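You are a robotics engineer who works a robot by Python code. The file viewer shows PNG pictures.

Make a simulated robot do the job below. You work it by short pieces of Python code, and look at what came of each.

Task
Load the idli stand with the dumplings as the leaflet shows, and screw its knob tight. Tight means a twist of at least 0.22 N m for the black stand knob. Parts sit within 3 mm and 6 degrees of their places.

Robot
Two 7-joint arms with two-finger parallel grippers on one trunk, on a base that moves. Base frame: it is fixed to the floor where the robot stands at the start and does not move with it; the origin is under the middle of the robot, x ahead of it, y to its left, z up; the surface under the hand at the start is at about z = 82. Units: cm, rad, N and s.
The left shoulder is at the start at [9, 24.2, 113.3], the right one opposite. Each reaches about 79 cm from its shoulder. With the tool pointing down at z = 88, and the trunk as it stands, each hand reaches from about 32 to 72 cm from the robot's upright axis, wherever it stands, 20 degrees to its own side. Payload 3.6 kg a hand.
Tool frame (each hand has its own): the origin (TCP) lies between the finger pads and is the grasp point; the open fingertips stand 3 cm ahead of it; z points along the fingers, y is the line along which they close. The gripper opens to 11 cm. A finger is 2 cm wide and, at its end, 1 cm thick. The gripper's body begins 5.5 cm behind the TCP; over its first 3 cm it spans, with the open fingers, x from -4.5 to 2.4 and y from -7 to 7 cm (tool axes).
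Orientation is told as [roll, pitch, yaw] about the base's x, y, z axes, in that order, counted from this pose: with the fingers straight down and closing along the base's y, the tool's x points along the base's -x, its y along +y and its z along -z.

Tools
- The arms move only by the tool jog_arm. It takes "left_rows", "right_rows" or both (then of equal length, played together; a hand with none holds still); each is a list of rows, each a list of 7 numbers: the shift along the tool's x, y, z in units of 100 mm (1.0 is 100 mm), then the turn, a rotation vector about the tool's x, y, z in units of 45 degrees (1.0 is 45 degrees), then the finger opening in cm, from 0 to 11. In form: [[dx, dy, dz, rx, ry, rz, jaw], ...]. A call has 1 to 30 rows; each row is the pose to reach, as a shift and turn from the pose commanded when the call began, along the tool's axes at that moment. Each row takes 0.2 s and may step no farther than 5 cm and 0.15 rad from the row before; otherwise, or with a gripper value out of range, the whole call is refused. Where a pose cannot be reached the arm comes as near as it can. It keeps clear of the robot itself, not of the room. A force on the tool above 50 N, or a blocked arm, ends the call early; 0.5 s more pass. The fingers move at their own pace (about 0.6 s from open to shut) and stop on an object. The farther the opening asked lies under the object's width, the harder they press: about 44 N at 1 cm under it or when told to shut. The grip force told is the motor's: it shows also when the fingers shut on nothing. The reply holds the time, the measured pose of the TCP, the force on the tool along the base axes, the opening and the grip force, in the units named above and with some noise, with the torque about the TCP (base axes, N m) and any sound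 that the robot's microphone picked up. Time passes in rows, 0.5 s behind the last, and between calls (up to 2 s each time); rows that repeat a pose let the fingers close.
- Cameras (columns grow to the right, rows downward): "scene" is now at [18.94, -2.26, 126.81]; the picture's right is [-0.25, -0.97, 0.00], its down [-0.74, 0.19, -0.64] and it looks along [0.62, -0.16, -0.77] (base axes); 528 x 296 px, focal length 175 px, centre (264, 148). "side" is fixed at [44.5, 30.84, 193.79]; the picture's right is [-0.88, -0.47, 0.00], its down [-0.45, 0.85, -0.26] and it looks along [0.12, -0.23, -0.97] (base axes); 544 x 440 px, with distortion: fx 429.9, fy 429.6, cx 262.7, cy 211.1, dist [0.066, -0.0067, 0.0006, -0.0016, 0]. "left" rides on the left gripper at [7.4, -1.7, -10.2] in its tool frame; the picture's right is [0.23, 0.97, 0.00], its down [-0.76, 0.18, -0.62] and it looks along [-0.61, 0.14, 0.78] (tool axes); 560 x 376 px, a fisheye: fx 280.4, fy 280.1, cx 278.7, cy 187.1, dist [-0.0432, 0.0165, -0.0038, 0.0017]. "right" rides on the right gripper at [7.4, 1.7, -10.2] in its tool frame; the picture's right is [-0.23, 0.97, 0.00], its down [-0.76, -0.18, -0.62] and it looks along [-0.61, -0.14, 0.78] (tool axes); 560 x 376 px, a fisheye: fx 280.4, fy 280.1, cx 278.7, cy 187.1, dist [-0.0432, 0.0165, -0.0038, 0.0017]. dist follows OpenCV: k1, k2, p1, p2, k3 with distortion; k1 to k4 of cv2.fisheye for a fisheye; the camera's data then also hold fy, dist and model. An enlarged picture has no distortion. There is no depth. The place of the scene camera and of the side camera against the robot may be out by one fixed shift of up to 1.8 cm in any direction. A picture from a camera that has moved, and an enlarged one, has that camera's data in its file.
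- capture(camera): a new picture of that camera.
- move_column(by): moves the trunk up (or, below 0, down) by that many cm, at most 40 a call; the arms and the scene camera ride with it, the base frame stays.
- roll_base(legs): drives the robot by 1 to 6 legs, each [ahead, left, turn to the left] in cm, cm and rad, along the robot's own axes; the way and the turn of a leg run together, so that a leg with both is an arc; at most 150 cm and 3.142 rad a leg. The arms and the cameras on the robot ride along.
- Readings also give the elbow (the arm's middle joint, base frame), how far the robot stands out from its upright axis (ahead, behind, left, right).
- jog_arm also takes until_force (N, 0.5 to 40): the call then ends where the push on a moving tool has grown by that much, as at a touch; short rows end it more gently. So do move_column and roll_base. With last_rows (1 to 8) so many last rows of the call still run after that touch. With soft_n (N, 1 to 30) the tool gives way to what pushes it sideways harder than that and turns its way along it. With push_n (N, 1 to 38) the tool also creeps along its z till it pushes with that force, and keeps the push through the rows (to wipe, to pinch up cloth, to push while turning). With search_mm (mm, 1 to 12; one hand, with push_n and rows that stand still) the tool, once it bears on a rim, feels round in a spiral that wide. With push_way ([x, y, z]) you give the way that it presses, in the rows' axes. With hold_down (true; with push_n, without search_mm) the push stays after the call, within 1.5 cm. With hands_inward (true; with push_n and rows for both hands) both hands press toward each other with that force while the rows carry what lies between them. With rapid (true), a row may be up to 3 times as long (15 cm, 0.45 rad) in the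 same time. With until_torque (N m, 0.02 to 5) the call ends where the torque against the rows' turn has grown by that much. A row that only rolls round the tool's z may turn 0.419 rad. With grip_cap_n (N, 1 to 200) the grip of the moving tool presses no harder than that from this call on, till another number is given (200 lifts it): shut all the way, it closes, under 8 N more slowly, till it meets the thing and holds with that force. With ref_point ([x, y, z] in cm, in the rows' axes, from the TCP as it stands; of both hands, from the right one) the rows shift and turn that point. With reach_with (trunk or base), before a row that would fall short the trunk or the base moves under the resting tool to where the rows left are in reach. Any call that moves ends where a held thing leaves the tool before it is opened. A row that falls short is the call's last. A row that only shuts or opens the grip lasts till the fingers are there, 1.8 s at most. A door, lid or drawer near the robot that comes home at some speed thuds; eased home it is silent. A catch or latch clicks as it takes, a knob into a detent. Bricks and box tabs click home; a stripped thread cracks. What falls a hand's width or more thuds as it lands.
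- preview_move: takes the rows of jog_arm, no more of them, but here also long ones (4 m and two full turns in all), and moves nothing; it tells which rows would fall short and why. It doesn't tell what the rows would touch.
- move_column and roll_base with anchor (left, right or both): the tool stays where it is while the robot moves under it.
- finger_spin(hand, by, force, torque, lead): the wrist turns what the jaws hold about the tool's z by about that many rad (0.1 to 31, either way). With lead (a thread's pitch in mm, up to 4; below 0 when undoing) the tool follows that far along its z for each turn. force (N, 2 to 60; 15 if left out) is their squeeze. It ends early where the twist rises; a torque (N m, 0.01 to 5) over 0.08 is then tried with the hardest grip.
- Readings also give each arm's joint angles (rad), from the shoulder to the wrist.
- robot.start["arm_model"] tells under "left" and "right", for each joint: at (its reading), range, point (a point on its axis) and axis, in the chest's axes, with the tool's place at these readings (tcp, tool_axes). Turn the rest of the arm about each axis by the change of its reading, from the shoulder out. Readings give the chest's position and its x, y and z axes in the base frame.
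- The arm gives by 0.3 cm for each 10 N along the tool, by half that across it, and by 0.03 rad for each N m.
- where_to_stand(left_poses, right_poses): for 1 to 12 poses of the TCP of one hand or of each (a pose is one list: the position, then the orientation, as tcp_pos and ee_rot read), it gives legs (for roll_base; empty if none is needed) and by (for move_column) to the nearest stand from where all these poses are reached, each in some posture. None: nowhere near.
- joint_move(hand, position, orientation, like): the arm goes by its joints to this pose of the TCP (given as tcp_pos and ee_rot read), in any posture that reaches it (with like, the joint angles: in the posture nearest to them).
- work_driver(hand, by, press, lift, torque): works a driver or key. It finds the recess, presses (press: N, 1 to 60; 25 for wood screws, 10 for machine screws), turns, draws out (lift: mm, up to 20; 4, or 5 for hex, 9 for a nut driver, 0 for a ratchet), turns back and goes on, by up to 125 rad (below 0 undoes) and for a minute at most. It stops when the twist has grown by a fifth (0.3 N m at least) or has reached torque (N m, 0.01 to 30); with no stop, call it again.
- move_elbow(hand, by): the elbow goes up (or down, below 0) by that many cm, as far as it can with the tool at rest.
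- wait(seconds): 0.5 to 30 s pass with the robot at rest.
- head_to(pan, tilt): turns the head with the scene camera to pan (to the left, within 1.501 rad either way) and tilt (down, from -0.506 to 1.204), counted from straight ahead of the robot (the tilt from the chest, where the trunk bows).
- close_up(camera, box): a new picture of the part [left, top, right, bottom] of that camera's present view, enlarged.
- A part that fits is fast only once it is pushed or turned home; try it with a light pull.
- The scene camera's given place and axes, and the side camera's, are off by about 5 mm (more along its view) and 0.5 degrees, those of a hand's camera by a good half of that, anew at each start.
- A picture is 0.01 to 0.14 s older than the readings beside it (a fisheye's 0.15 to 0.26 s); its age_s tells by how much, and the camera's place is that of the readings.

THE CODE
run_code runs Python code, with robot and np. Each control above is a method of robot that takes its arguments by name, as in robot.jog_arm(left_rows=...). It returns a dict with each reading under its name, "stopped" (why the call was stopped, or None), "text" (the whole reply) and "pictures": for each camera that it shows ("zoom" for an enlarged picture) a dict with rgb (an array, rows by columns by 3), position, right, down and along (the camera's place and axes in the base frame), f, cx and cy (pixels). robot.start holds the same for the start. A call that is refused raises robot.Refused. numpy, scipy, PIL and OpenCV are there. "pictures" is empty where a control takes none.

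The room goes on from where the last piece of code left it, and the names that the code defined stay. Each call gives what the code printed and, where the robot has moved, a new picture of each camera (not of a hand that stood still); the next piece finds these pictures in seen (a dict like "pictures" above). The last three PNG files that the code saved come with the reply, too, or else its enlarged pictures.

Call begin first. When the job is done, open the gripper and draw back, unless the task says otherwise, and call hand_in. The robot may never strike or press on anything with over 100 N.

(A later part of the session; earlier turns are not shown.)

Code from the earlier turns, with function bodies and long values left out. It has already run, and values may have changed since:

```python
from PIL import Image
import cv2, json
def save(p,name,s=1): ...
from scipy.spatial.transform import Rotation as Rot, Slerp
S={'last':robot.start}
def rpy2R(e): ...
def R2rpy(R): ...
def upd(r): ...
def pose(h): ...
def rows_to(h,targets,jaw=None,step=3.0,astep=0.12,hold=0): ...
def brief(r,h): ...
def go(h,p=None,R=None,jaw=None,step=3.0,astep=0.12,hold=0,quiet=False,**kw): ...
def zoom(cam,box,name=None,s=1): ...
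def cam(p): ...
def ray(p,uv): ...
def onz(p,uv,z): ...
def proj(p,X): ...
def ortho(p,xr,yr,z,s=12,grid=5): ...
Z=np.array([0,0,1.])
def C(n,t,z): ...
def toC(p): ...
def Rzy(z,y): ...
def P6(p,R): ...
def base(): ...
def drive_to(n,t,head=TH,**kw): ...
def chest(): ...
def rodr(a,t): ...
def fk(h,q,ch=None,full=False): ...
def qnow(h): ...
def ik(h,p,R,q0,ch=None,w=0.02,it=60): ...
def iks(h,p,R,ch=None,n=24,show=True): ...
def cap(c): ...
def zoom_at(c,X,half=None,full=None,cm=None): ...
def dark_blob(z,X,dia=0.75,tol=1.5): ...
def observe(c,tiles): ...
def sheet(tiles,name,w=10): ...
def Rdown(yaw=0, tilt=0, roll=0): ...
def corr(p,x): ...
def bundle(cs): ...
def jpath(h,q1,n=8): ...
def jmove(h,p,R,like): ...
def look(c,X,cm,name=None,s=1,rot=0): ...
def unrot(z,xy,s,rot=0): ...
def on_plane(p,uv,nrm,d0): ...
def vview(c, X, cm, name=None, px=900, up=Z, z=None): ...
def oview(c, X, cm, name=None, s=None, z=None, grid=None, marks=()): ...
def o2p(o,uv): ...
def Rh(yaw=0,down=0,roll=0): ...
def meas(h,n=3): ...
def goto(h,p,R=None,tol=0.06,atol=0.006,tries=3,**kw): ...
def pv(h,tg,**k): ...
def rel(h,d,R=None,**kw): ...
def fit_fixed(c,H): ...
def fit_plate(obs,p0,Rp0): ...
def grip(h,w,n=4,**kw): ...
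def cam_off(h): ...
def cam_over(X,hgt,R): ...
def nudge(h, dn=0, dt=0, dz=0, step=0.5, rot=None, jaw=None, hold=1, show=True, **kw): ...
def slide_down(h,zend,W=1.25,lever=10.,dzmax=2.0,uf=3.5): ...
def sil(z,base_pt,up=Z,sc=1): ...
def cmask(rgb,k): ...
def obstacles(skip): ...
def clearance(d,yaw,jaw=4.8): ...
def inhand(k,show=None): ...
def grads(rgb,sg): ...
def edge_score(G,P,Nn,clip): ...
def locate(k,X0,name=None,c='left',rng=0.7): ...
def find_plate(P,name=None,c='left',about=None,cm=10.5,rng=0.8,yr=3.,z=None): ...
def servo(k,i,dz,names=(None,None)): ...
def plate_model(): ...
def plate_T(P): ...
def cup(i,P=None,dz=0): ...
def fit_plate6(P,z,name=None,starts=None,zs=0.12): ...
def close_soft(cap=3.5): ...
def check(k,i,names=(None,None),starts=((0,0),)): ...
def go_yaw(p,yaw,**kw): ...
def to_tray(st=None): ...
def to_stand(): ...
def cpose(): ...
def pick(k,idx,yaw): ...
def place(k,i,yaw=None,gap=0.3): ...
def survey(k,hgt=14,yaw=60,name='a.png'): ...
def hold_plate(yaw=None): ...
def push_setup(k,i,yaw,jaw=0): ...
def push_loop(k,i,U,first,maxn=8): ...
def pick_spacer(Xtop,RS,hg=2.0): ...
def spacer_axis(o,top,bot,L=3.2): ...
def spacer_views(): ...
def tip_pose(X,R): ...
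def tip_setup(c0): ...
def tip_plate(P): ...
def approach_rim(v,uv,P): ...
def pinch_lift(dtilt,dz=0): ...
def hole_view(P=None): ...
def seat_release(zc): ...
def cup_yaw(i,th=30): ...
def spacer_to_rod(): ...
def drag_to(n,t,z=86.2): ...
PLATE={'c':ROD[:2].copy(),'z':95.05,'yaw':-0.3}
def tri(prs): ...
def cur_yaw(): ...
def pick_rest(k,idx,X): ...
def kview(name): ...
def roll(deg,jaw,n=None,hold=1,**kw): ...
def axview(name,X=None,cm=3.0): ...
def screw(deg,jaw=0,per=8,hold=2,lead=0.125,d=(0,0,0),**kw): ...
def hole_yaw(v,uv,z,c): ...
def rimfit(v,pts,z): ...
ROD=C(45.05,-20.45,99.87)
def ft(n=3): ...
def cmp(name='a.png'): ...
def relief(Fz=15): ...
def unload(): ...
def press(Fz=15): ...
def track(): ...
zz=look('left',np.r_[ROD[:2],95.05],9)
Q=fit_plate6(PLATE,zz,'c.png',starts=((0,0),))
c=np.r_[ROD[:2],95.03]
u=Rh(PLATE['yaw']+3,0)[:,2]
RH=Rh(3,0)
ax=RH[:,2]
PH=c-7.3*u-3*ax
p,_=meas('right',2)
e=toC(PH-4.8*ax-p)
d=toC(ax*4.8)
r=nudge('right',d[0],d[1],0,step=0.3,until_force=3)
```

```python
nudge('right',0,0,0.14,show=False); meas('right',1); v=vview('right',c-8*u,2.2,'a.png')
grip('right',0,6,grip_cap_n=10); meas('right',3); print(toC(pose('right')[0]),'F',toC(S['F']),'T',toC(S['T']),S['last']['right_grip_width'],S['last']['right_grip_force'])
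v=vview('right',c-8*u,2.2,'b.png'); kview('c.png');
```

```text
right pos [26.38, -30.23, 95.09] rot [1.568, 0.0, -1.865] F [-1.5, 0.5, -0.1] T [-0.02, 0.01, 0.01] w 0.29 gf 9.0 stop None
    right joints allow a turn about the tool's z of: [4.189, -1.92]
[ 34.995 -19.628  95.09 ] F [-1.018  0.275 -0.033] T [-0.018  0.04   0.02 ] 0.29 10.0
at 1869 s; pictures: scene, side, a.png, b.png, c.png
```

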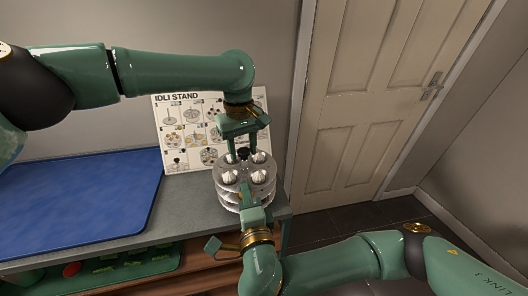

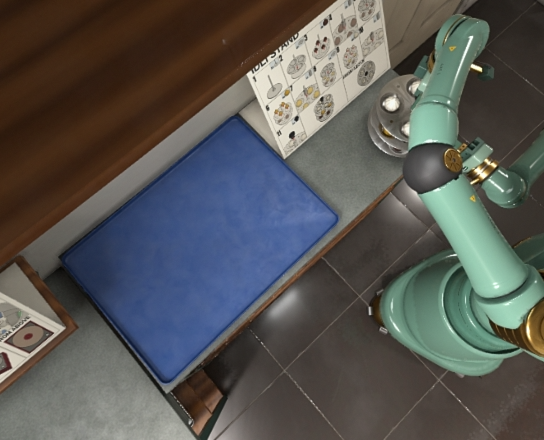

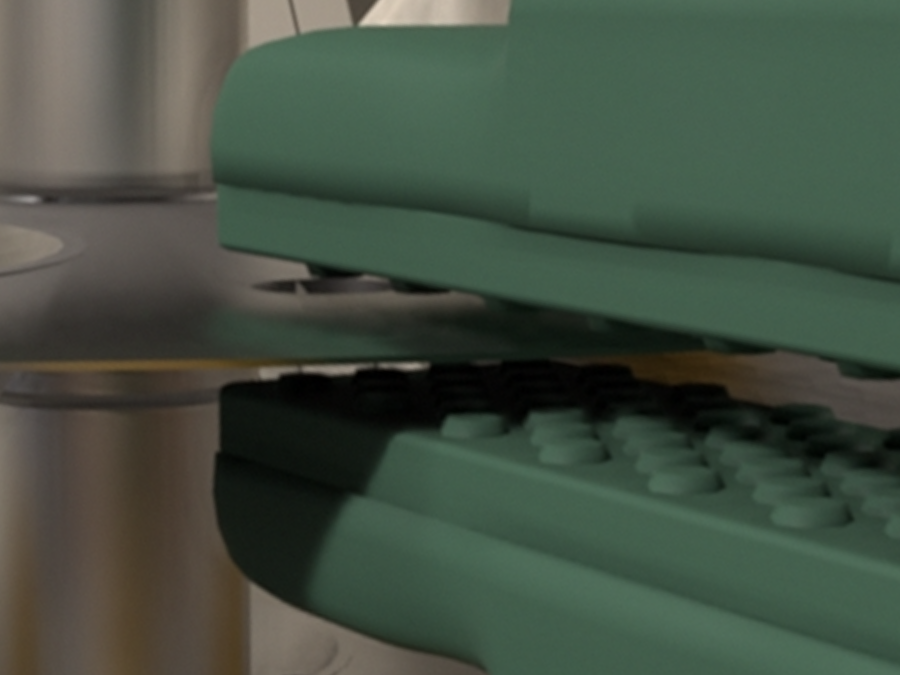

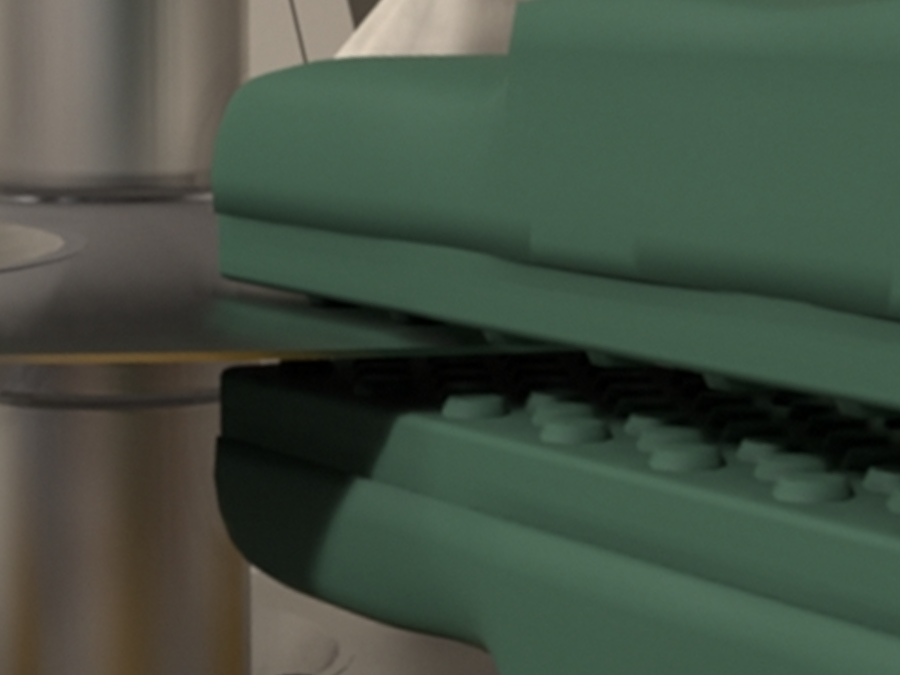

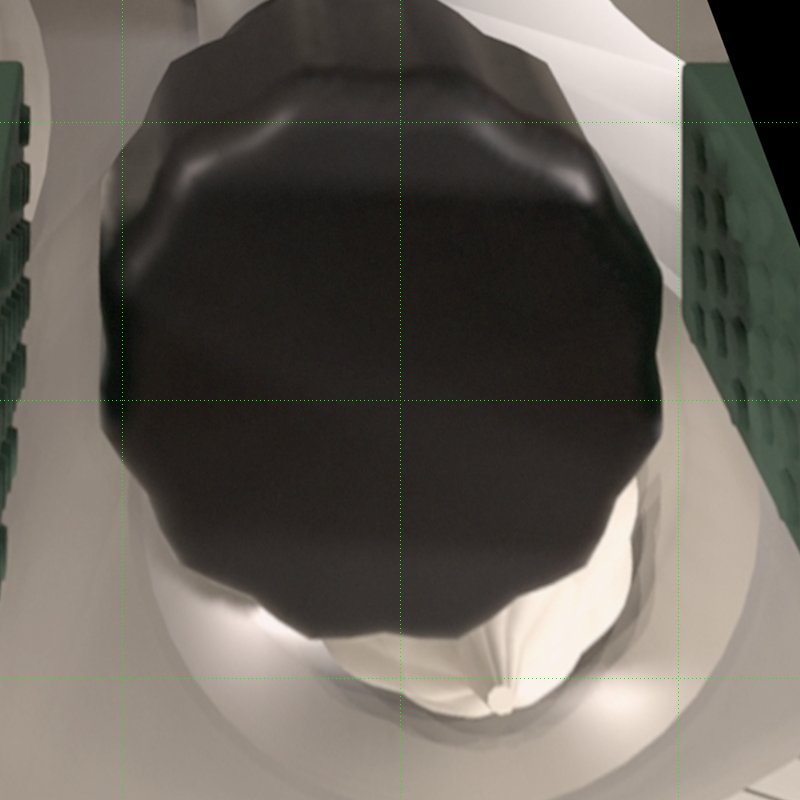

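```python
R=pose('left')[1]; d=toC(R@np.array([0.14,-0.09,0])); nudge('left',d[0],d[1],0,show=False,hold=2); grip('left',4.0,3); close_soft(6); grip('left',0,4,grip_cap_n=45); ft(2); press(18)
def rft(): 
    r=S['last']; print('   right F',toC(r['right_wrist_force']).round(1),'T',toC(r['right_torque']).round(2),toC(pose('right')[0]))
rft()
p=pose('right')[0]; a=np.radians(1.5); q=p-np.r_[ROD[:2],p[2]]; d=toC(Rot.from_rotvec([0,0,a]).apply(q)-q); print(d)
nudge('right',d[0],d[1],0,rot=(0,0,1.5),step=0.05,until_force=5); ft(2); rft()
zz=look('left',np.r_[ROD[:2],95.05],9); Q=fit_plate6(PLATE,zz,starts=((0,0),))
REF2=vview('right',C(45.05,-20.45,90),11,'a.png',px=1000)
```

```text
left pos [35.51, -34.51, 102.46] rot [0.004, 0.007, -0.031] F [0.7, 0.0, 0.3] T [0.0, -0.01, 0.01] w 3.99 gf 0.1 stop None
    left joints allow a turn about the tool's z of: [5.585, -1.222]
grip 3.52 4.9 [-2.01   0.876 -0.1  ]
left pos [35.49, -34.44, 102.42] rot [0.003, 0.005, -0.032] F [-1.6, 2.0, -0.1] T [0.03, 0.02, 0.02] w 3.36 gf 40.7 stop None
    left joints allow a turn about the tool's z of: [5.585, -1.222]
  yaw 17.8 [ 44.987 -20.539 102.42 ] F [-2.3  0.4  0.2] T [0.007 0.024 0.01 ] w 3.36 41.0
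  yaw 17.8 [ 44.977 -20.543 102.42 ] F [0.4 0.4 7.2] T [0.083 0.051 0.01 ] w 3.36 41.0
  yaw 17.8 [ 44.977 -20.543 102.41 ] F [-2.2  1.7 18. ] T [ 0.167  0.113 -0.03 ] w 3.36 40.9
   right F [ 2.4 -0.6  0. ] T [ 0.01  0.07 -0.04] [ 35.011 -19.622  95.1  ]
[-0.018 -0.263  0.   ]
right [ 34.918 -19.719  95.21 ] moved [-0.09 -0.1   0.11] F [ 4.  -0.2  0.4] T [0.02 0.12 0.02] w 0.29  
  yaw 17.8 [ 44.977 -20.543 102.41 ] F [-2.   1.  17.4] T [0.167 0.113 0.005] w 3.36 41.4
   right F [3.6 0.9 0.2] T [0.03 0.17 0.04] [ 34.909 -19.723  95.21 ]
plate [ 44.92 -20.42  95.06] tilt 0.2 0.5 yaw -10.07 score 0.59
at 1882 s; pictures: scene, left, side, a.png
```

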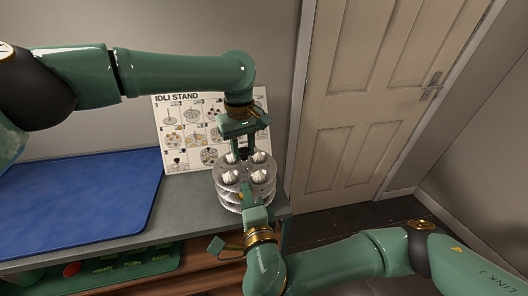

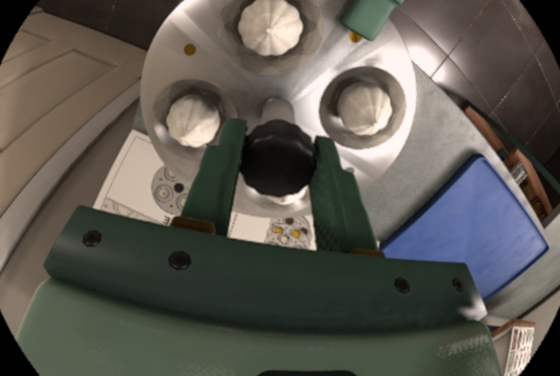

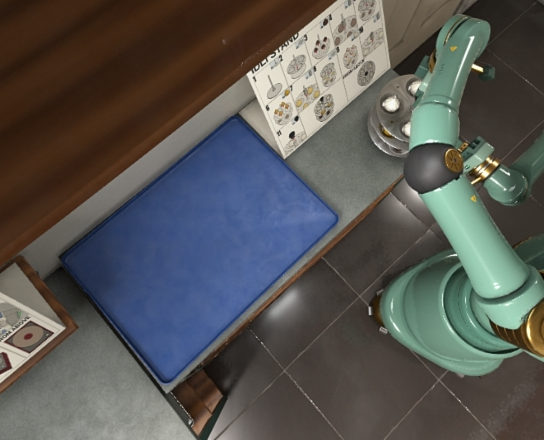

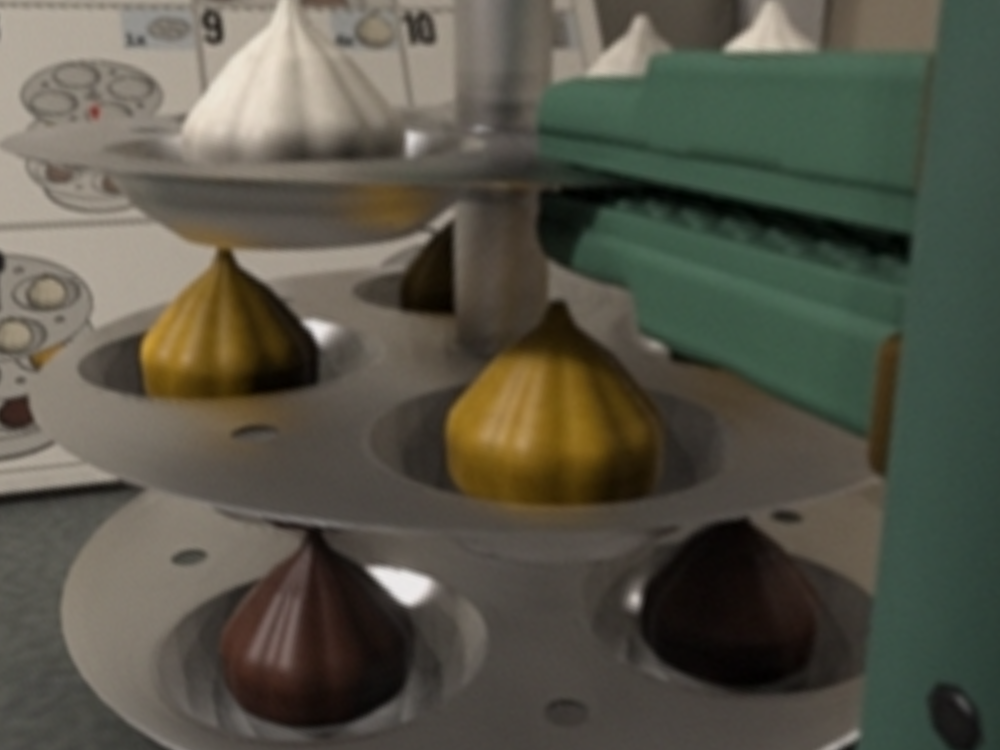

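```python
def track2():
    v=vview('right',C(45.05,-20.45,90),11,px=1000); a=REF2['rgb'].astype('float32').mean(2); b=v['rgb'].astype('float32').mean(2); out=[]
    for (u,w,hw,hh) in ((110,85,55,45),(555,410,110,80),(254,432,36,16),(566,712,34,20),(189,557,32,18)):
        t=a[w-hh:w+hh,u-hw:u+hw]; x0=max(0,u-hw-50); y0=max(0,w-hh-20); m=cv2.matchTemplate(b[y0:w+hh+20,x0:u+hw+50],t,cv2.TM_CCOEFF_NORMED); j,i=np.unravel_index(m.argmax(),m.shape); out.append(np.array([x0+i-(u-hw),y0+j-(w-hh)]))
    d=[o-out[0] for o in out[1:]]; print('   px shift mid,midhole,bot,bot',[tuple(int(q) for q in x) for x in d]); S['v2']=v; return max(np.abs(x).max() for x in d)
for i in range(10):
    r=screw(10,per=1.25,d=relief(18),until_torque=0.12); m=track2(); rft()
    if r['stopped'] or np.linalg.norm(S['F'][:2])>10 or toC(S['T'])[2]>0.2 or m>10: break
a=REF2['rgb'].astype(float).mean(2); b=S['v2']['rgb'].astype(float).mean(2); Image.fromarray(np.stack([a,b,b],2).clip(0,255).astype('uint8')).save('a.png')
```

```text
yaw 17.8 -> 8.1 [ 44.882 -20.513 102.36 ] F [ 0.3  0.1 16.8] T [0.151 0.054 0.035] w 3.36  ["left joints allow a turn about the tool's z of: [5.411, -1.396]"]
   px shift mid,midhole,bot,bot [(0, 0), (0, 0), (0, 0), (0, 0)]
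   right F [ 3.2 -0.3  0.9] T [0.04 0.16 0.04] [ 34.896 -19.717  95.2  ]
yaw 8.1 -> -1.8 [ 44.9   -20.506 102.35 ] F [-3.6  1.8 17.7] T [0.096 0.029 0.08 ] w 3.36  ["left joints allow a turn about the tool's z of: [5.236, -1.571]"]
   px shift mid,midhole,bot,bot [(1, 1), (2, 0), (1, 0), (1, 0)]
   right F [3.3 0.9 0.1] T [0.   0.15 0.03] [ 34.886 -19.72   95.21 ]
yaw -1.8 -> -11.6 [ 44.883 -20.486 102.34 ] F [-0.3 -2.2 20.2] T [ 0.113 -0.034  0.04 ] w 3.36  ["left joints allow a turn about the tool's z of: [5.061, -1.745]"]
   px shift mid,midhole,bot,bot [(0, 0), (-1, 0), (0, 0), (0, -1)]
   right F [3.  0.4 1.6] T [0.   0.11 0.08] [ 34.871 -19.736  95.2  ]
yaw -11.6 -> -21.7 [ 44.881 -20.481 102.34 ] F [-1.1  0.5 14.5] T [ 0.113 -0.034  0.075] w 3.36  ["left joints allow a turn about the tool's z of: [4.887, -1.92]"]
   px shift mid,midhole,bot,bot [(1, 1), (0, 1), (0, 1), (0, 0)]
   right F [1.5 0.1 0.1] T [0.03 0.19 0.05] [ 34.868 -19.727  95.21 ]
yaw -21.7 -> -31.7 [ 44.878 -20.472 102.33 ] F [-0.7  1.1 16.6] T [ 0.089 -0.042  0.08 ] w 3.36  ["left joints allow a turn about the tool's z of: [4.712, -2.094]"]
   px shift mid,midhole,bot,bot [(1, 1), (1, 1), (1, 1), (1, 0)]
   right F [ 2.5 -0.7  0.7] T [0.03 0.25 0.04] [ 34.864 -19.717  95.21 ]
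yaw -31.7 -> -41.6 [ 44.878 -20.472 102.325] F [-0.4 -0.8 18.6] T [-0.08   0.03   0.085] w 3.36  ["left joints allow a turn about the tool's z of: [4.538, -2.269]"]
   px shift mid,midhole,bot,bot [(1, 0), (0, 1), (2, 2), (1, 1)]
   right F [ 1.7  0.7 -0.3] T [0.02 0.21 0.03] [ 34.854 -19.689  95.12 ]
yaw -41.6 -> -51.7 [ 44.868 -20.475 102.31 ] F [-0.3  2.9 20.2] T [0.006 0.103 0.065] w 3.36  ["left joints allow a turn about the tool's z of: [4.363, -2.443]"]
   px shift mid,midhole,bot,bot [(3, 1), (3, 1), (4, 2), (2, 1)]
   right F [ 2.4 -0.5 -0.5] T [ 0.01  0.23 -0.06] [ 34.848 -19.67   95.12 ]
yaw -51.7 -> -62.0 [ 44.913 -20.422 102.31 ] F [ 0.1 -2.1 17. ] T [-0.042  0.028  0.105] w 3.36  ["left joints allow a turn about the tool's z of: [4.189, -2.618]"]
   px shift mid,midhole,bot,bot [(2, 1), (1, 2), (2, 3), (1, 2)]
   right F [ 2.  -0.1  0.2] T [-0.04  0.19  0.09] [ 34.845 -19.692  95.12 ]
yaw -62.0 -> -63.8 [ 44.99 -20.4  102.31] F [-0.7  0.4  0.6] T [ 0.017 -0.004 -0.075] w 3.36 stopped in row 3 (left hand): the torque grew by the amount asked; the commanded pose is now the measured one ["left joints allow a turn about the tool's z of: [4.189, -2.618]"]
   px shift mid,midhole,bot,bot [(4, 1), (3, 1), (5, 2), (3, 2)]
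   right F [-0.3 -0.9  0.1] T [ 0.02 -0.    0.03] [ 34.876 -19.692  95.09 ]
at 1920 s; pictures: scene, left, side, a.png
```

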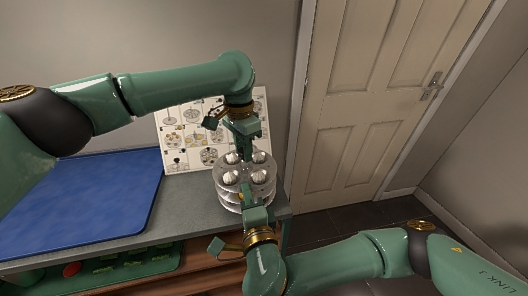

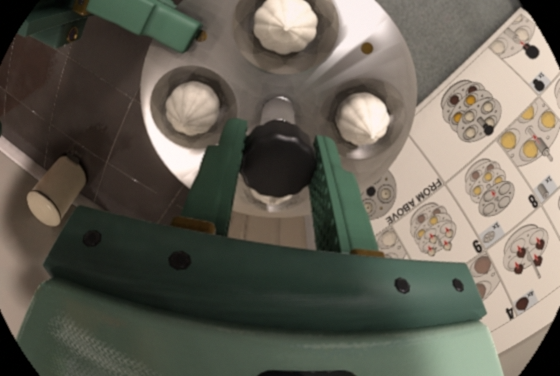

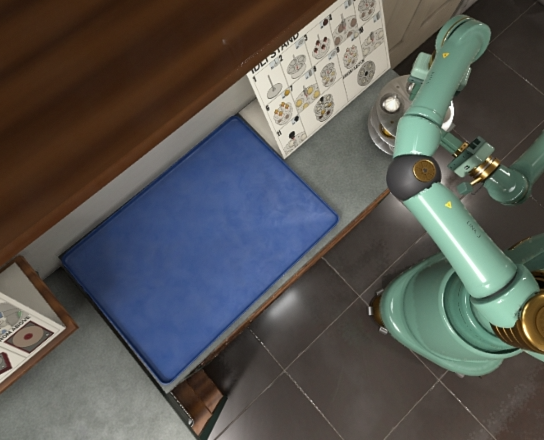

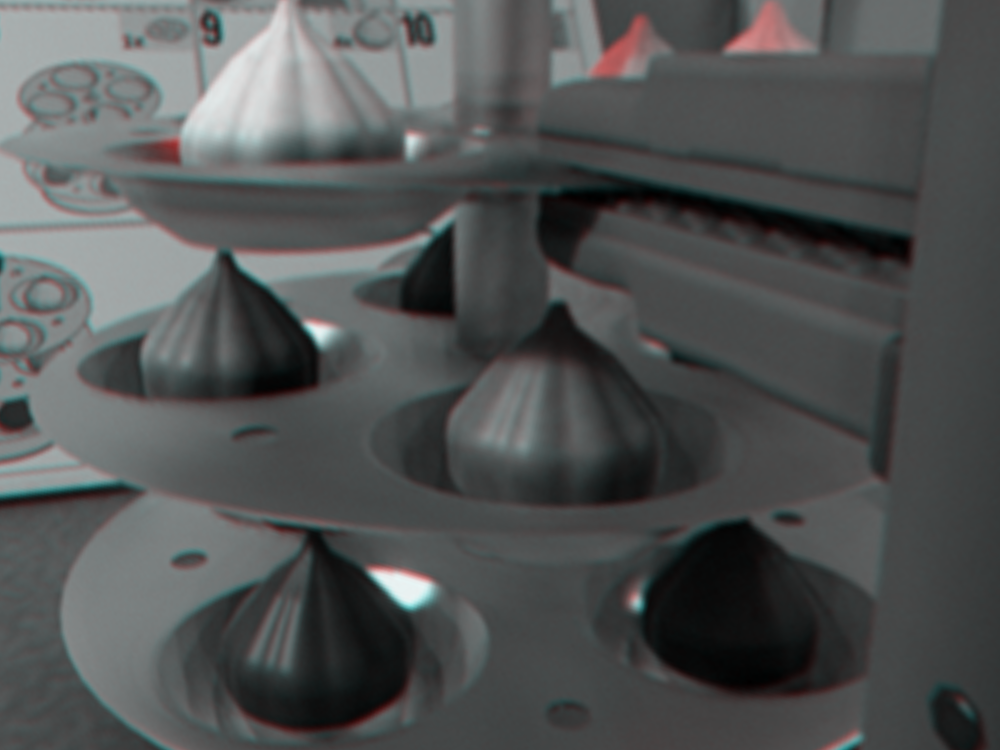

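```python
press(19); rft()
for i in range(10):
    r=screw(4,per=0.8,d=relief(19),until_torque=0.4); m=track2(); rft()
    if r['stopped'] or np.linalg.norm(S['F'][:2])>10 or toC(S['T'])[2]>0.27 or m>14: break
a=REF2['rgb'].astype(float).mean(2); b=S['v2']['rgb'].astype(float).mean(2); Image.fromarray(np.stack([a,b,b],2).clip(0,255).astype('uint8')).save('a.png')
```

```text
yaw -63.8 [ 44.981 -20.403 102.31 ] F [-0.7  1.1 10.2] T [ 0.036  0.034 -0.04 ] w 3.36 41.0
  yaw -63.6 [ 44.981 -20.403 102.3  ] F [-0.9  2.  18.4] T [ 0.019  0.081 -0.04 ] w 3.36 40.9
   right F [ 2.1 -0.6  0.3] T [ 0.04  0.04 -0.06] [ 34.87  -19.673  95.09 ]
yaw -63.6 -> -67.1 [ 44.977 -20.394 102.3  ] F [-0.4  1.9 18.3] T [-0.033  0.078  0.065] w 3.36  ["left joints allow a turn about the tool's z of: [4.189, -2.793]"]
   px shift mid,midhole,bot,bot [(2, 0), (3, -1), (4, -1), (2, -1)]
   right F [ 1.9 -2.  -0.1] T [ 0.01  0.03 -0.03] [ 34.86  -19.676  95.09 ]
yaw -67.1 -> -71.3 [ 44.966 -20.393 102.3  ] F [ 1.9  0.9 15.4] T [-0.032  0.105  0.08 ] w 3.36  ["left joints allow a turn about the tool's z of: [4.189, -2.793]"]
   px shift mid,midhole,bot,bot [(3, 0), (3, -1), (4, 0), (2, -1)]
   right F [ 1.7 -0.3  0.1] T [ 0.01  0.01 -0.02] [ 34.851 -19.68   95.09 ]
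yaw -71.3 -> -75.3 [ 44.968 -20.397 102.29 ] F [ 1.4 -1.6 22.2] T [-0.105  0.011  0.075] w 3.38  ["left joints allow a turn about the tool's z of: [4.014, -2.967]"]
   px shift mid,midhole,bot,bot [(1, 0), (1, 0), (2, 0), (1, -1)]
   right F [ 1.2 -0.2 -0.1] T [0.01 0.03 0.01] [ 34.841 -19.683  95.09 ]
yaw -75.3 -> -79.4 [ 44.974 -20.385 102.29 ] F [-0.5 -0.2 18.4] T [-0.011  0.091  0.1  ] w 3.38  ["left joints allow a turn about the tool's z of: [4.014, -2.967]"]
   px shift mid,midhole,bot,bot [(3, 0), (2, 0), (3, 0), (2, -1)]
   right F [1.3 0.8 0.3] T [-0.    0.01  0.01] [ 34.841 -19.683  95.09 ]
yaw -79.4 -> -83.3 [ 44.965 -20.388 102.29 ] F [ 2.6 -1.9 17.6] T [-0.116  0.161  0.08 ] w 3.38  ["left joints allow a turn about the tool's z of: [3.84, -3.142]"]
   px shift mid,midhole,bot,bot [(1, 0), (2, -1), (1, 0), (0, -1)]
   right F [-0.2  0.5 -1.1] T [ 0.02 -0.    0.02] [ 34.832 -19.686  95.09 ]
yaw -83.3 -> -87.4 [ 44.987 -20.391 102.29 ] F [-4.   3.6 19.6] T [0.09  0.149 0.1  ] w 3.38  ["left joints allow a turn about the tool's z of: [3.84, -3.142]"]
   px shift mid,midhole,bot,bot [(4, 1), (5, 0), (5, 1), (3, 0)]
   right F [ 2.  -0.3 -0.1] T [ 0.02  0.01 -0.03] [ 34.841 -19.651  95.1  ]
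yaw -87.4 -> -91.3 [ 44.99 -20.4  102.28] F [-0.9  1.7 19. ] T [0.027 0.163 0.095] w 3.38  ["left joints allow a turn about the tool's z of: [3.665, -3.142]"]
   px shift mid,midhole,bot,bot [(4, 1), (4, 0), (4, 1), (3, 0)]
   right F [ 1.7 -0.3  0. ] T [ 0.07 -0.01 -0.04] [ 34.835 -19.664  95.09 ]
yaw -91.3 -> -95.3 [ 44.977 -20.394 102.28 ] F [ 0.2 -3.4 18.2] T [-0.08   0.194  0.105] w 3.38  ["left joints allow a turn about the tool's z of: [3.665, -3.316]"]
   px shift mid,midhole,bot,bot [(1, 2), (1, 1), (1, 1), (1, 0)]
   right F [1.2 0.6 1. ] T [-0.    0.01  0.04] [ 34.826 -19.699  95.09 ]
yaw -95.3 -> -99.4 [ 44.992 -20.405 102.28 ] F [ 0.2  2.2 20. ] T [-0.004  0.19   0.06 ] w 3.38  ["left joints allow a turn about the tool's z of: [3.665, -3.316]"]
   px shift mid,midhole,bot,bot [(5, 2), (4, 2), (6, 4), (2, 2)]
   right F [ 1.5  0.2 -0.5] T [ 0.02  0.03 -0.04] [ 34.835 -19.664  95.09 ]
yaw -99.4 -> -103.4 [ 44.987 -20.391 102.28 ] F [ 2.5 -2.9 18. ] T [0.027 0.163 0.11 ] w 3.38  ["left joints allow a turn about the tool's z of: [3.491, -3.491]"]
   px shift mid,midhole,bot,bot [(1, -1), (1, -1), (2, -2), (1, -2)]
   right F [-1.   1.6 -0.4] T [0.01 0.03 0.03] [ 34.823 -19.69   95.09 ]
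at 1950 s; pictures: scene, left, side, a.png
```

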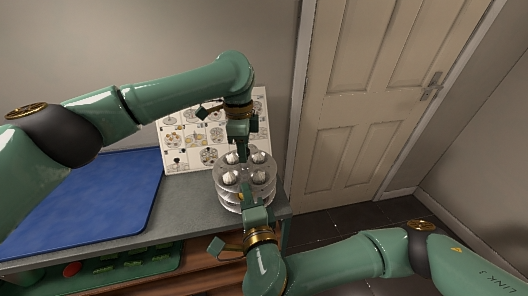

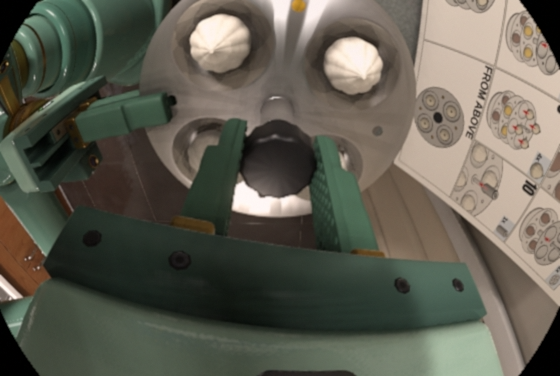

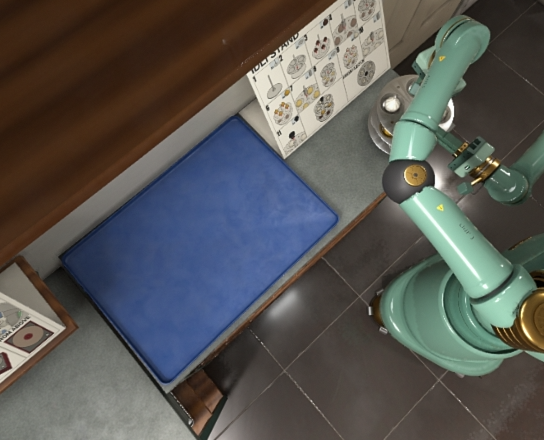

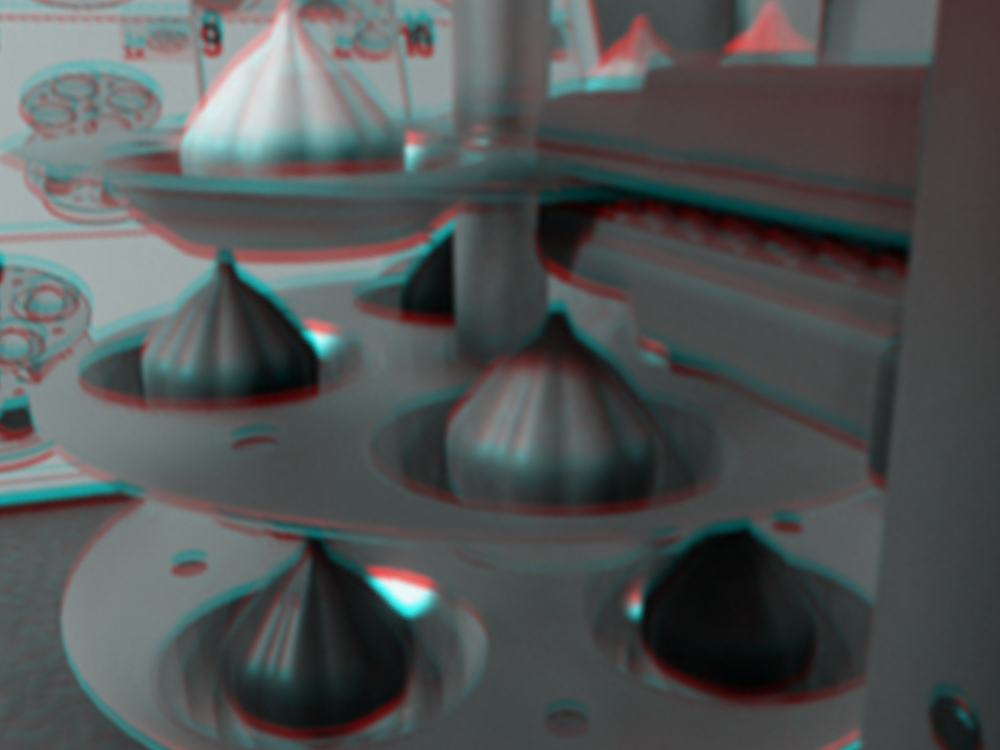

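```python
LOG=[]
for i in range(7):
    r=screw(12,per=1.5,d=relief(19),until_torque=0.3); m=track2(); rft(); LOG.append((cur_yaw(),toC(S['T'])[2]))
    if r['stopped'] or np.linalg.norm(S['F'][:2])>10 or toC(S['T'])[2]>0.27 or m>14: break
a=REF2['rgb'].astype(float).mean(2); b=S['v2']['rgb'].astype(float).mean(2); Image.fromarray(np.stack([a,b,b],2).clip(0,255).astype('uint8')).save('a.png')
v=vview('right',ROD-Z*1.5,4.5,'b.png')
```

```text
yaw -103.4 -> -115.2 [ 44.99 -20.4  102.27] F [ 3.7 -2.2 18.2] T [0.03  0.138 0.105] w 3.38  ["left joints allow a turn about the tool's z of: [3.316, -3.665]"]
   px shift mid,midhole,bot,bot [(2, 0), (3, -1), (3, -1), (2, -1)]
   right F [ 0.5  1.1 -0.4] T [-0.02 -0.01  0.06] [ 34.819 -19.68   95.08 ]
yaw -115.2 -> -127.1 [ 45.006 -20.416 102.27 ] F [-0.   1.8 20.2] T [0.115 0.168 0.145] w 3.38  ["left joints allow a turn about the tool's z of: [3.142, -3.84]"]
   px shift mid,midhole,bot,bot [(7, 3), (5, 2), (7, 4), (4, 3)]
   right F [ 0.6  0.2 -0.3] T [ 0.04  0.07 -0.05] [ 34.822 -19.658  95.09 ]
yaw -127.1 -> -139.1 [ 44.922 -20.493 102.22 ] F [-0.1 -1.5 20.1] T [0.139 0.177 0.145] w 3.38  ["left joints allow a turn about the tool's z of: [2.967, -4.014]"]
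   px shift mid,midhole,bot,bot [(5, 3), (4, 2), (5, 4), (3, 3)]
   right F [ 1.7  1.5 -0.1] T [-0.01  0.05  0.  ] [ 34.816 -19.671  95.09 ]
yaw -139.1 -> -150.7 [ 44.923 -20.509 102.21 ] F [-0.8  1.3 18.6] T [0.121 0.123 0.395] w 3.38  ["left joints allow a turn about the tool's z of: [2.618, -4.189]"]
   px shift mid,midhole,bot,bot [(5, 3), (4, 2), (5, 4), (3, 2)]
   right F [ 0.5 -0.  -0.5] T [0.02 0.02 0.  ] [ 34.816 -19.671  95.09 ]
at 1965 s; pictures: scene, left, side, a.png, b.png
```

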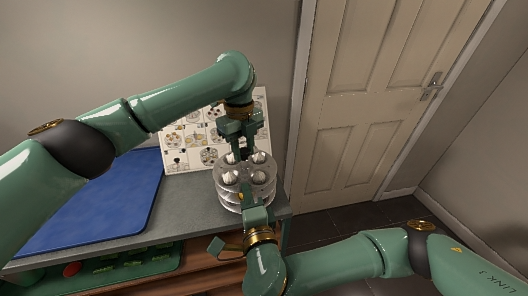

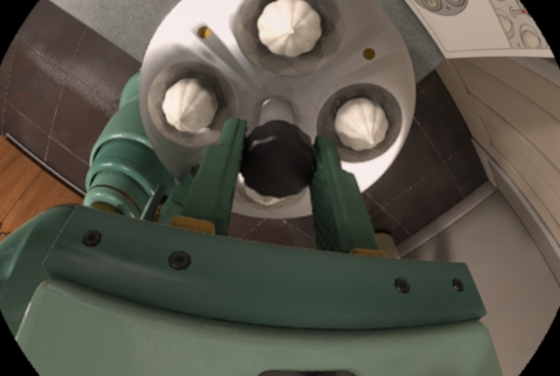

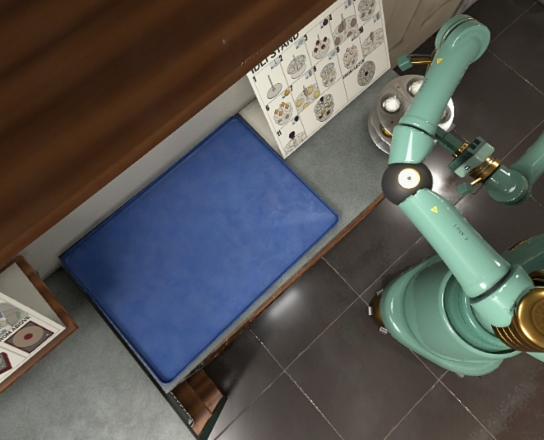

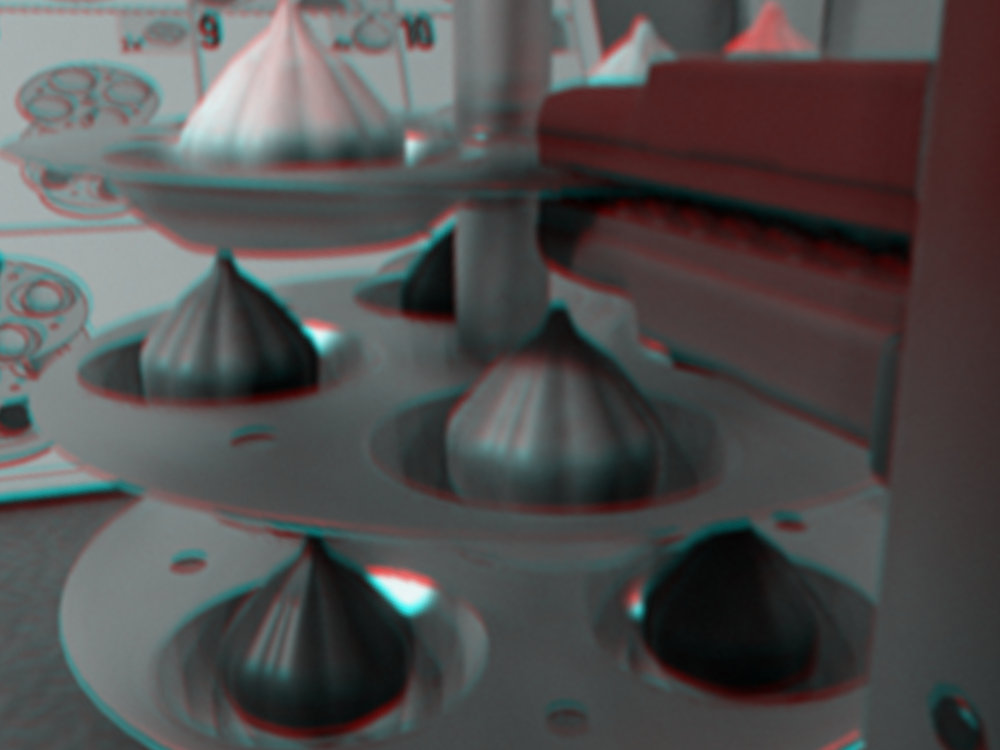

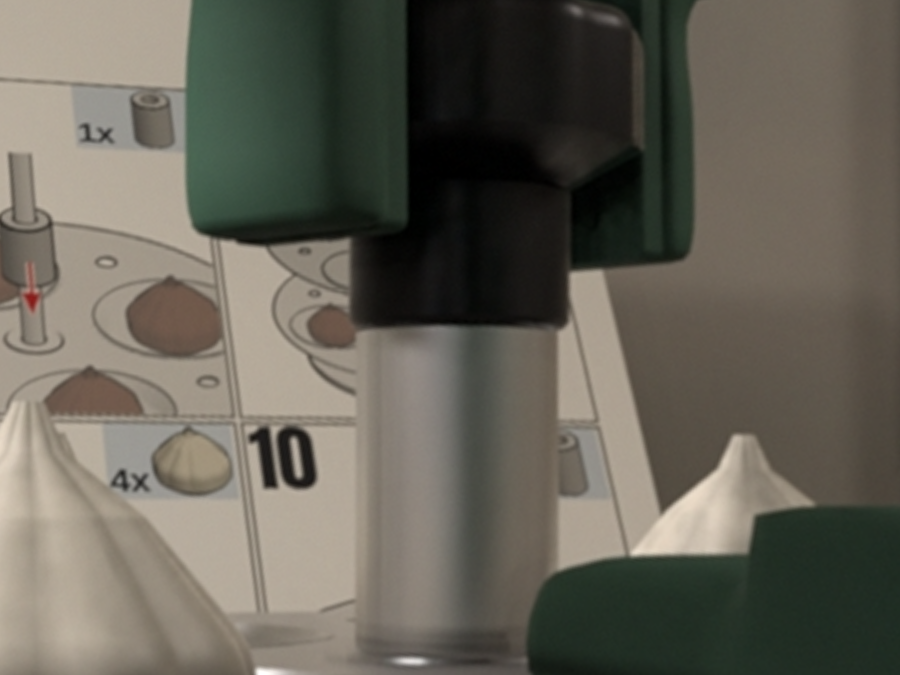

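```python
ft(5)
for i in range(5):
    if toC(S['T'])[2]>0.47: break
    r=screw(1.5,per=0.5,lead=0,d=relief(19),until_torque=0.3); ft(4); m=track2(); rft()
    if r['stopped'] or np.linalg.norm(S['F'][:2])>10 or m>14: break
print(S['last']['text'][-400:])
```

```text
yaw -150.8 [ 44.923 -20.509 102.21 ] F [-1.   0.7 18.2] T [0.153 0.135 0.356] w 3.38 42.4
yaw -150.8 -> -151.0 [ 44.942 -20.502 102.27 ] F [ 0.4 -0.5  0.2] T [-0.057 -0.02  -0.01 ] w 3.38 stopped in row 3 (left hand): the torque grew by the amount asked; the commanded pose is now the measured one ["left joints allow a turn about the tool's z of: [2.793, -4.189]"]
  yaw -151.0 [ 44.942 -20.502 102.27 ] F [ 0.1 -0.3  1. ] T [-0.041 -0.028 -0.008] w 3.38 42.2
   px shift mid,midhole,bot,bot [(-1, -2), (1, -4), (-1, -4), (1, -5)]
   right F [-0.1  0.3  0.5] T [ 0.02 -0.03 -0.01] [ 34.825 -19.816  95.17 ]
.3
right_joint angles: [1.11, 0.284, -1.723, 2.044, -0.099, -1.857, -2.559]
right_elbow: [-3.2, -51.89, 96.91]
trunk travel left (down, up): [-27.1, 49.2]
robot x, y, heading: [-14.97, -8.97, -0.547]
stands out: [63.3, 31.5, 34.8, 36.2]
chest position: [-10.09, -12.61, 115.87]
chest axes: [[0.8436, -0.5079, -0.1746], [0.5158, 0.8567, 0.0], [0.1496, -0.0901, 0.9846]]
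head pan, tilt: [-0.002, 0.651]
at 1972 s; pictures: scene, side, 2446_zoom.png
```

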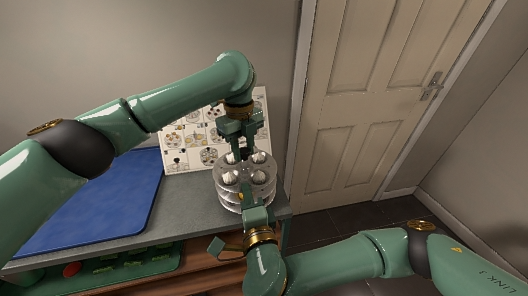

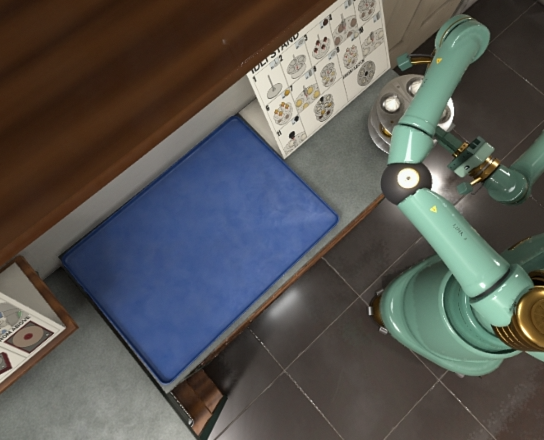

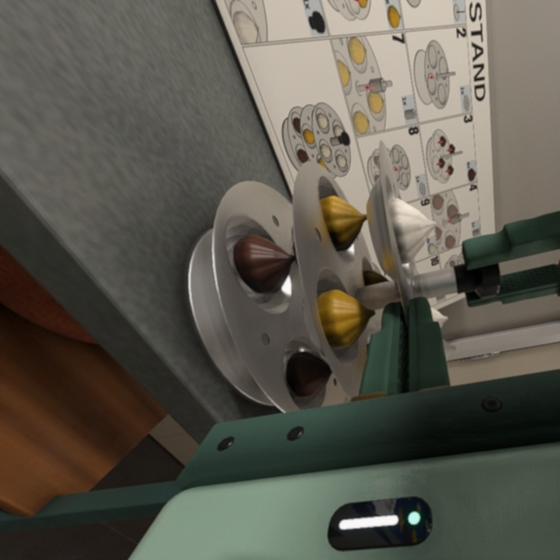

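```python
press(19)
for i in range(9):
    r=screw(1.0,per=0.5,lead=0,d=relief(19),until_torque=0.9); ft(3); 
    if r['stopped'] or np.linalg.norm(S['F'][:2])>10 or toC(S['T'])[2]>0.45: break
m=track2(); rft()
```

```text
yaw -151.0 [ 44.945 -20.512 102.27 ] F [-0.7  0.8  9.7] T [ 0.028  0.042 -0.01 ] w 3.38 42.4
  yaw -151.0 [ 44.942 -20.502 102.27 ] F [-0.3 -1.5 18.2] T [ 0.104  0.08  -0.005] w 3.38 42.3
yaw -151.0 -> -151.2 [ 44.932 -20.506 102.27 ] F [ 3.1 -0.5 18.3] T [0.143 0.136 0.365] w 3.38  ["left joints allow a turn about the tool's z of: [2.618, -4.189]"]
  yaw -151.2 [ 44.931 -20.502 102.27 ] F [ 2.4 -0.5 17.7] T [0.175 0.105 0.323] w 3.38 42.6
yaw -151.2 -> -151.4 [ 44.932 -20.506 102.26 ] F [-0.6  0.2 18. ] T [0.141 0.125 0.62 ] w 3.38  ["left joints allow a turn about the tool's z of: [2.618, -4.363]"]
  yaw -151.5 [ 44.932 -20.506 102.26 ] F [-0.9  0.7 17.9] T [0.162 0.111 0.58 ] w 3.38 42.3
   px shift mid,midhole,bot,bot [(0, 0), (1, -2), (-2, -3), (2, -4)]
   right F [ 1.   0.8 -0.4] T [-0.    0.01 -0.02] [ 34.8   -19.804  95.19 ]
at 1983 s; pictures: scene, side, 2467_zoom.png
```

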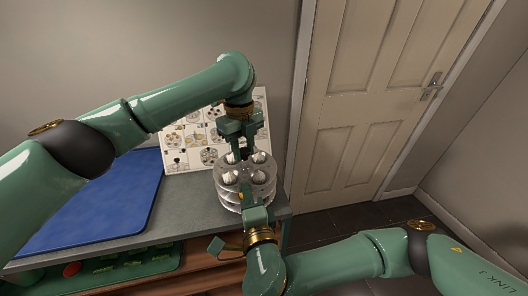

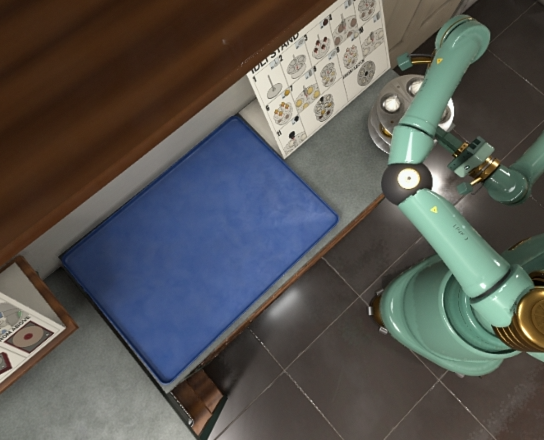

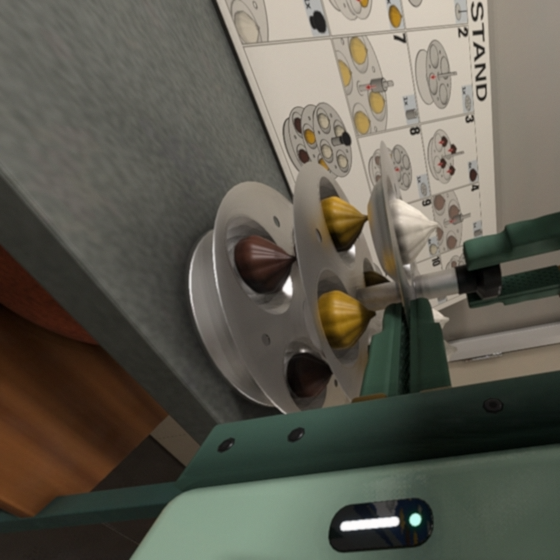

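```python
r=screw(-1.3,per=0.5,lead=0) if False else None
p,R=pose('left'); r=upd(robot.jog_arm(left_rows=[[0,0,0,0,0,-1.4/45*k/3,0] for k in (1,2,3,3)])); ft(3)
grip('right',1.4,5); unload(); rft()
d=toC(-ax*5); r=nudge('right',d[0],d[1],0,step=0.4,until_force=3); ft(3)
```

```text
yaw -151.5 [ 44.945 -20.512 102.26 ] F [-3.2  2.2 18.2] T [0.101 0.114 0.033] w 3.38 41.8
right pos [26.28, -30.43, 95.02] rot [1.568, -0.003, -1.841] F [0.1, 0.5, 0.5] T [0.01, 0.01, 0.0] w 1.39 gf 0.0 stop None
    right joints allow a turn about the tool's z of: [4.189, -1.745]
  yaw -151.5 [ 44.945 -20.512 102.26 ] F [-0.8  0.5  3. ] T [-0.017  0.004  0.   ] w 3.38 42.2
  yaw -151.5 [ 44.945 -20.512 102.26 ] F [ 1.3 -0.8 -0.1] T [ 0.018 -0.036 -0.005] w 3.38 42.6
   right F [1.  0.6 0.3] T [ 0.03  0.   -0.02] [ 35.065 -19.773  95.   ]
right [ 30.06  -20.058  95.1  ] moved [-5.   -0.29  0.1 ] F [-0.4  0.2 -0.1] T [0.01 0.   0.  ] w 1.39  
  yaw -151.5 [ 44.945 -20.512 102.26 ] F [ 1.3 -0.2 -0.3] T [-0.011 -0.018 -0.003] w 3.38 42.0
at 1997 s; pictures: scene, right, side
```

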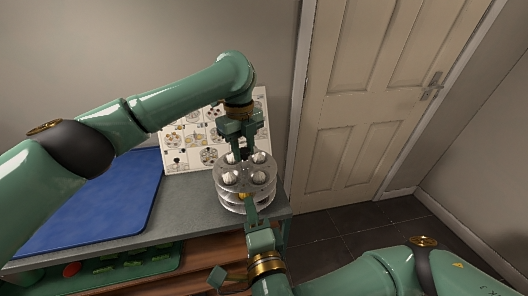

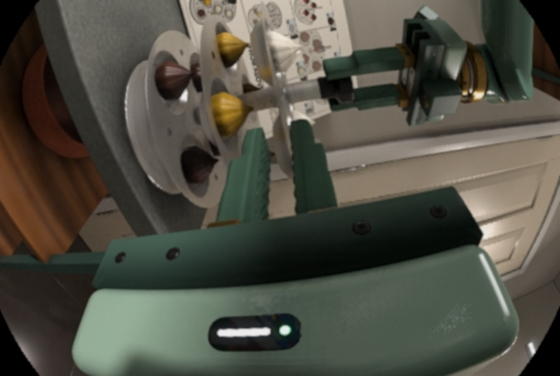

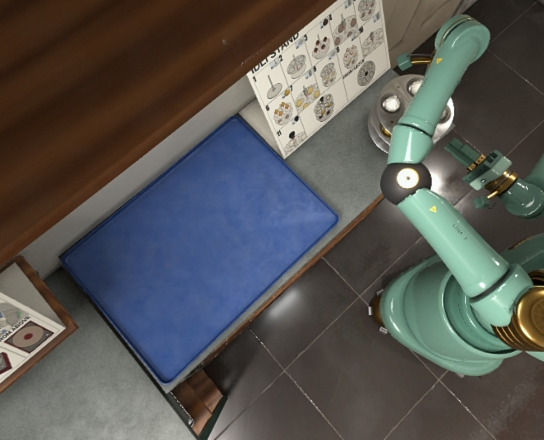

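```python
grip('left',5.5,5); nudge('left',0,0,6,step=0.6,until_force=3)
r=go('right',C(28.5,-24,97),Rh(10,0),step=1.5,until_force=4)
PLATE['yaw']=-10; Q=survey('white',hgt=21); print(toC(np.r_[Q['c'],Q['z']]))
v=vview('right',C(45.0,-20.45,92),13,'b.png',px=1300); V2=v
```

```text
left pos [35.42, -34.38, 102.3] rot [0.011, -0.006, -2.988] F [0.0, 0.3, 0.6] T [0.01, 0.01, 0.03] w 5.5 gf 0.2 stop None
    left joints allow a turn about the tool's z of: [2.793, -4.189]
left [ 45.063 -20.544 108.18 ] moved [ 0.16 -0.04  5.88] F [-0.6 -0.2 -0.1] T [ 0.03  0.   -0.02] w 5.5  
right pos [18.6, -32.26, 96.86] rot [1.564, -0.001, -1.737] F [-0.3, -0.4, 0.3] T [0.05, 0.0, -0.02] w 1.39 gf 0.2 stop None
    right joints allow a turn about the tool's z of: [4.887, -2.094]
plate [ 44.87 -20.73  95.02] tilt -0.1 0.4 yaw -10.43 score 0.78
located white [ 49.487 -17.487  93.731] score 0.90
located white [ 41.571 -16.022  93.787] score 0.89
located white [ 40.193 -23.963  93.813] score 0.84
located white [ 48.126 -25.438  93.757] score 0.91
{0: (array([-0.06,  0.01]), 0.06), 1: (array([-0.05,  0.01]), 0.05), 2: (array([ 0.03, -0.  ]), 0.03), 3: (array([ 0.03, -0.02]), 0.04)}
[ 44.866 -20.725  95.022]
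at 2012 s; pictures: scene, right, left, side, a.png, b.png
```

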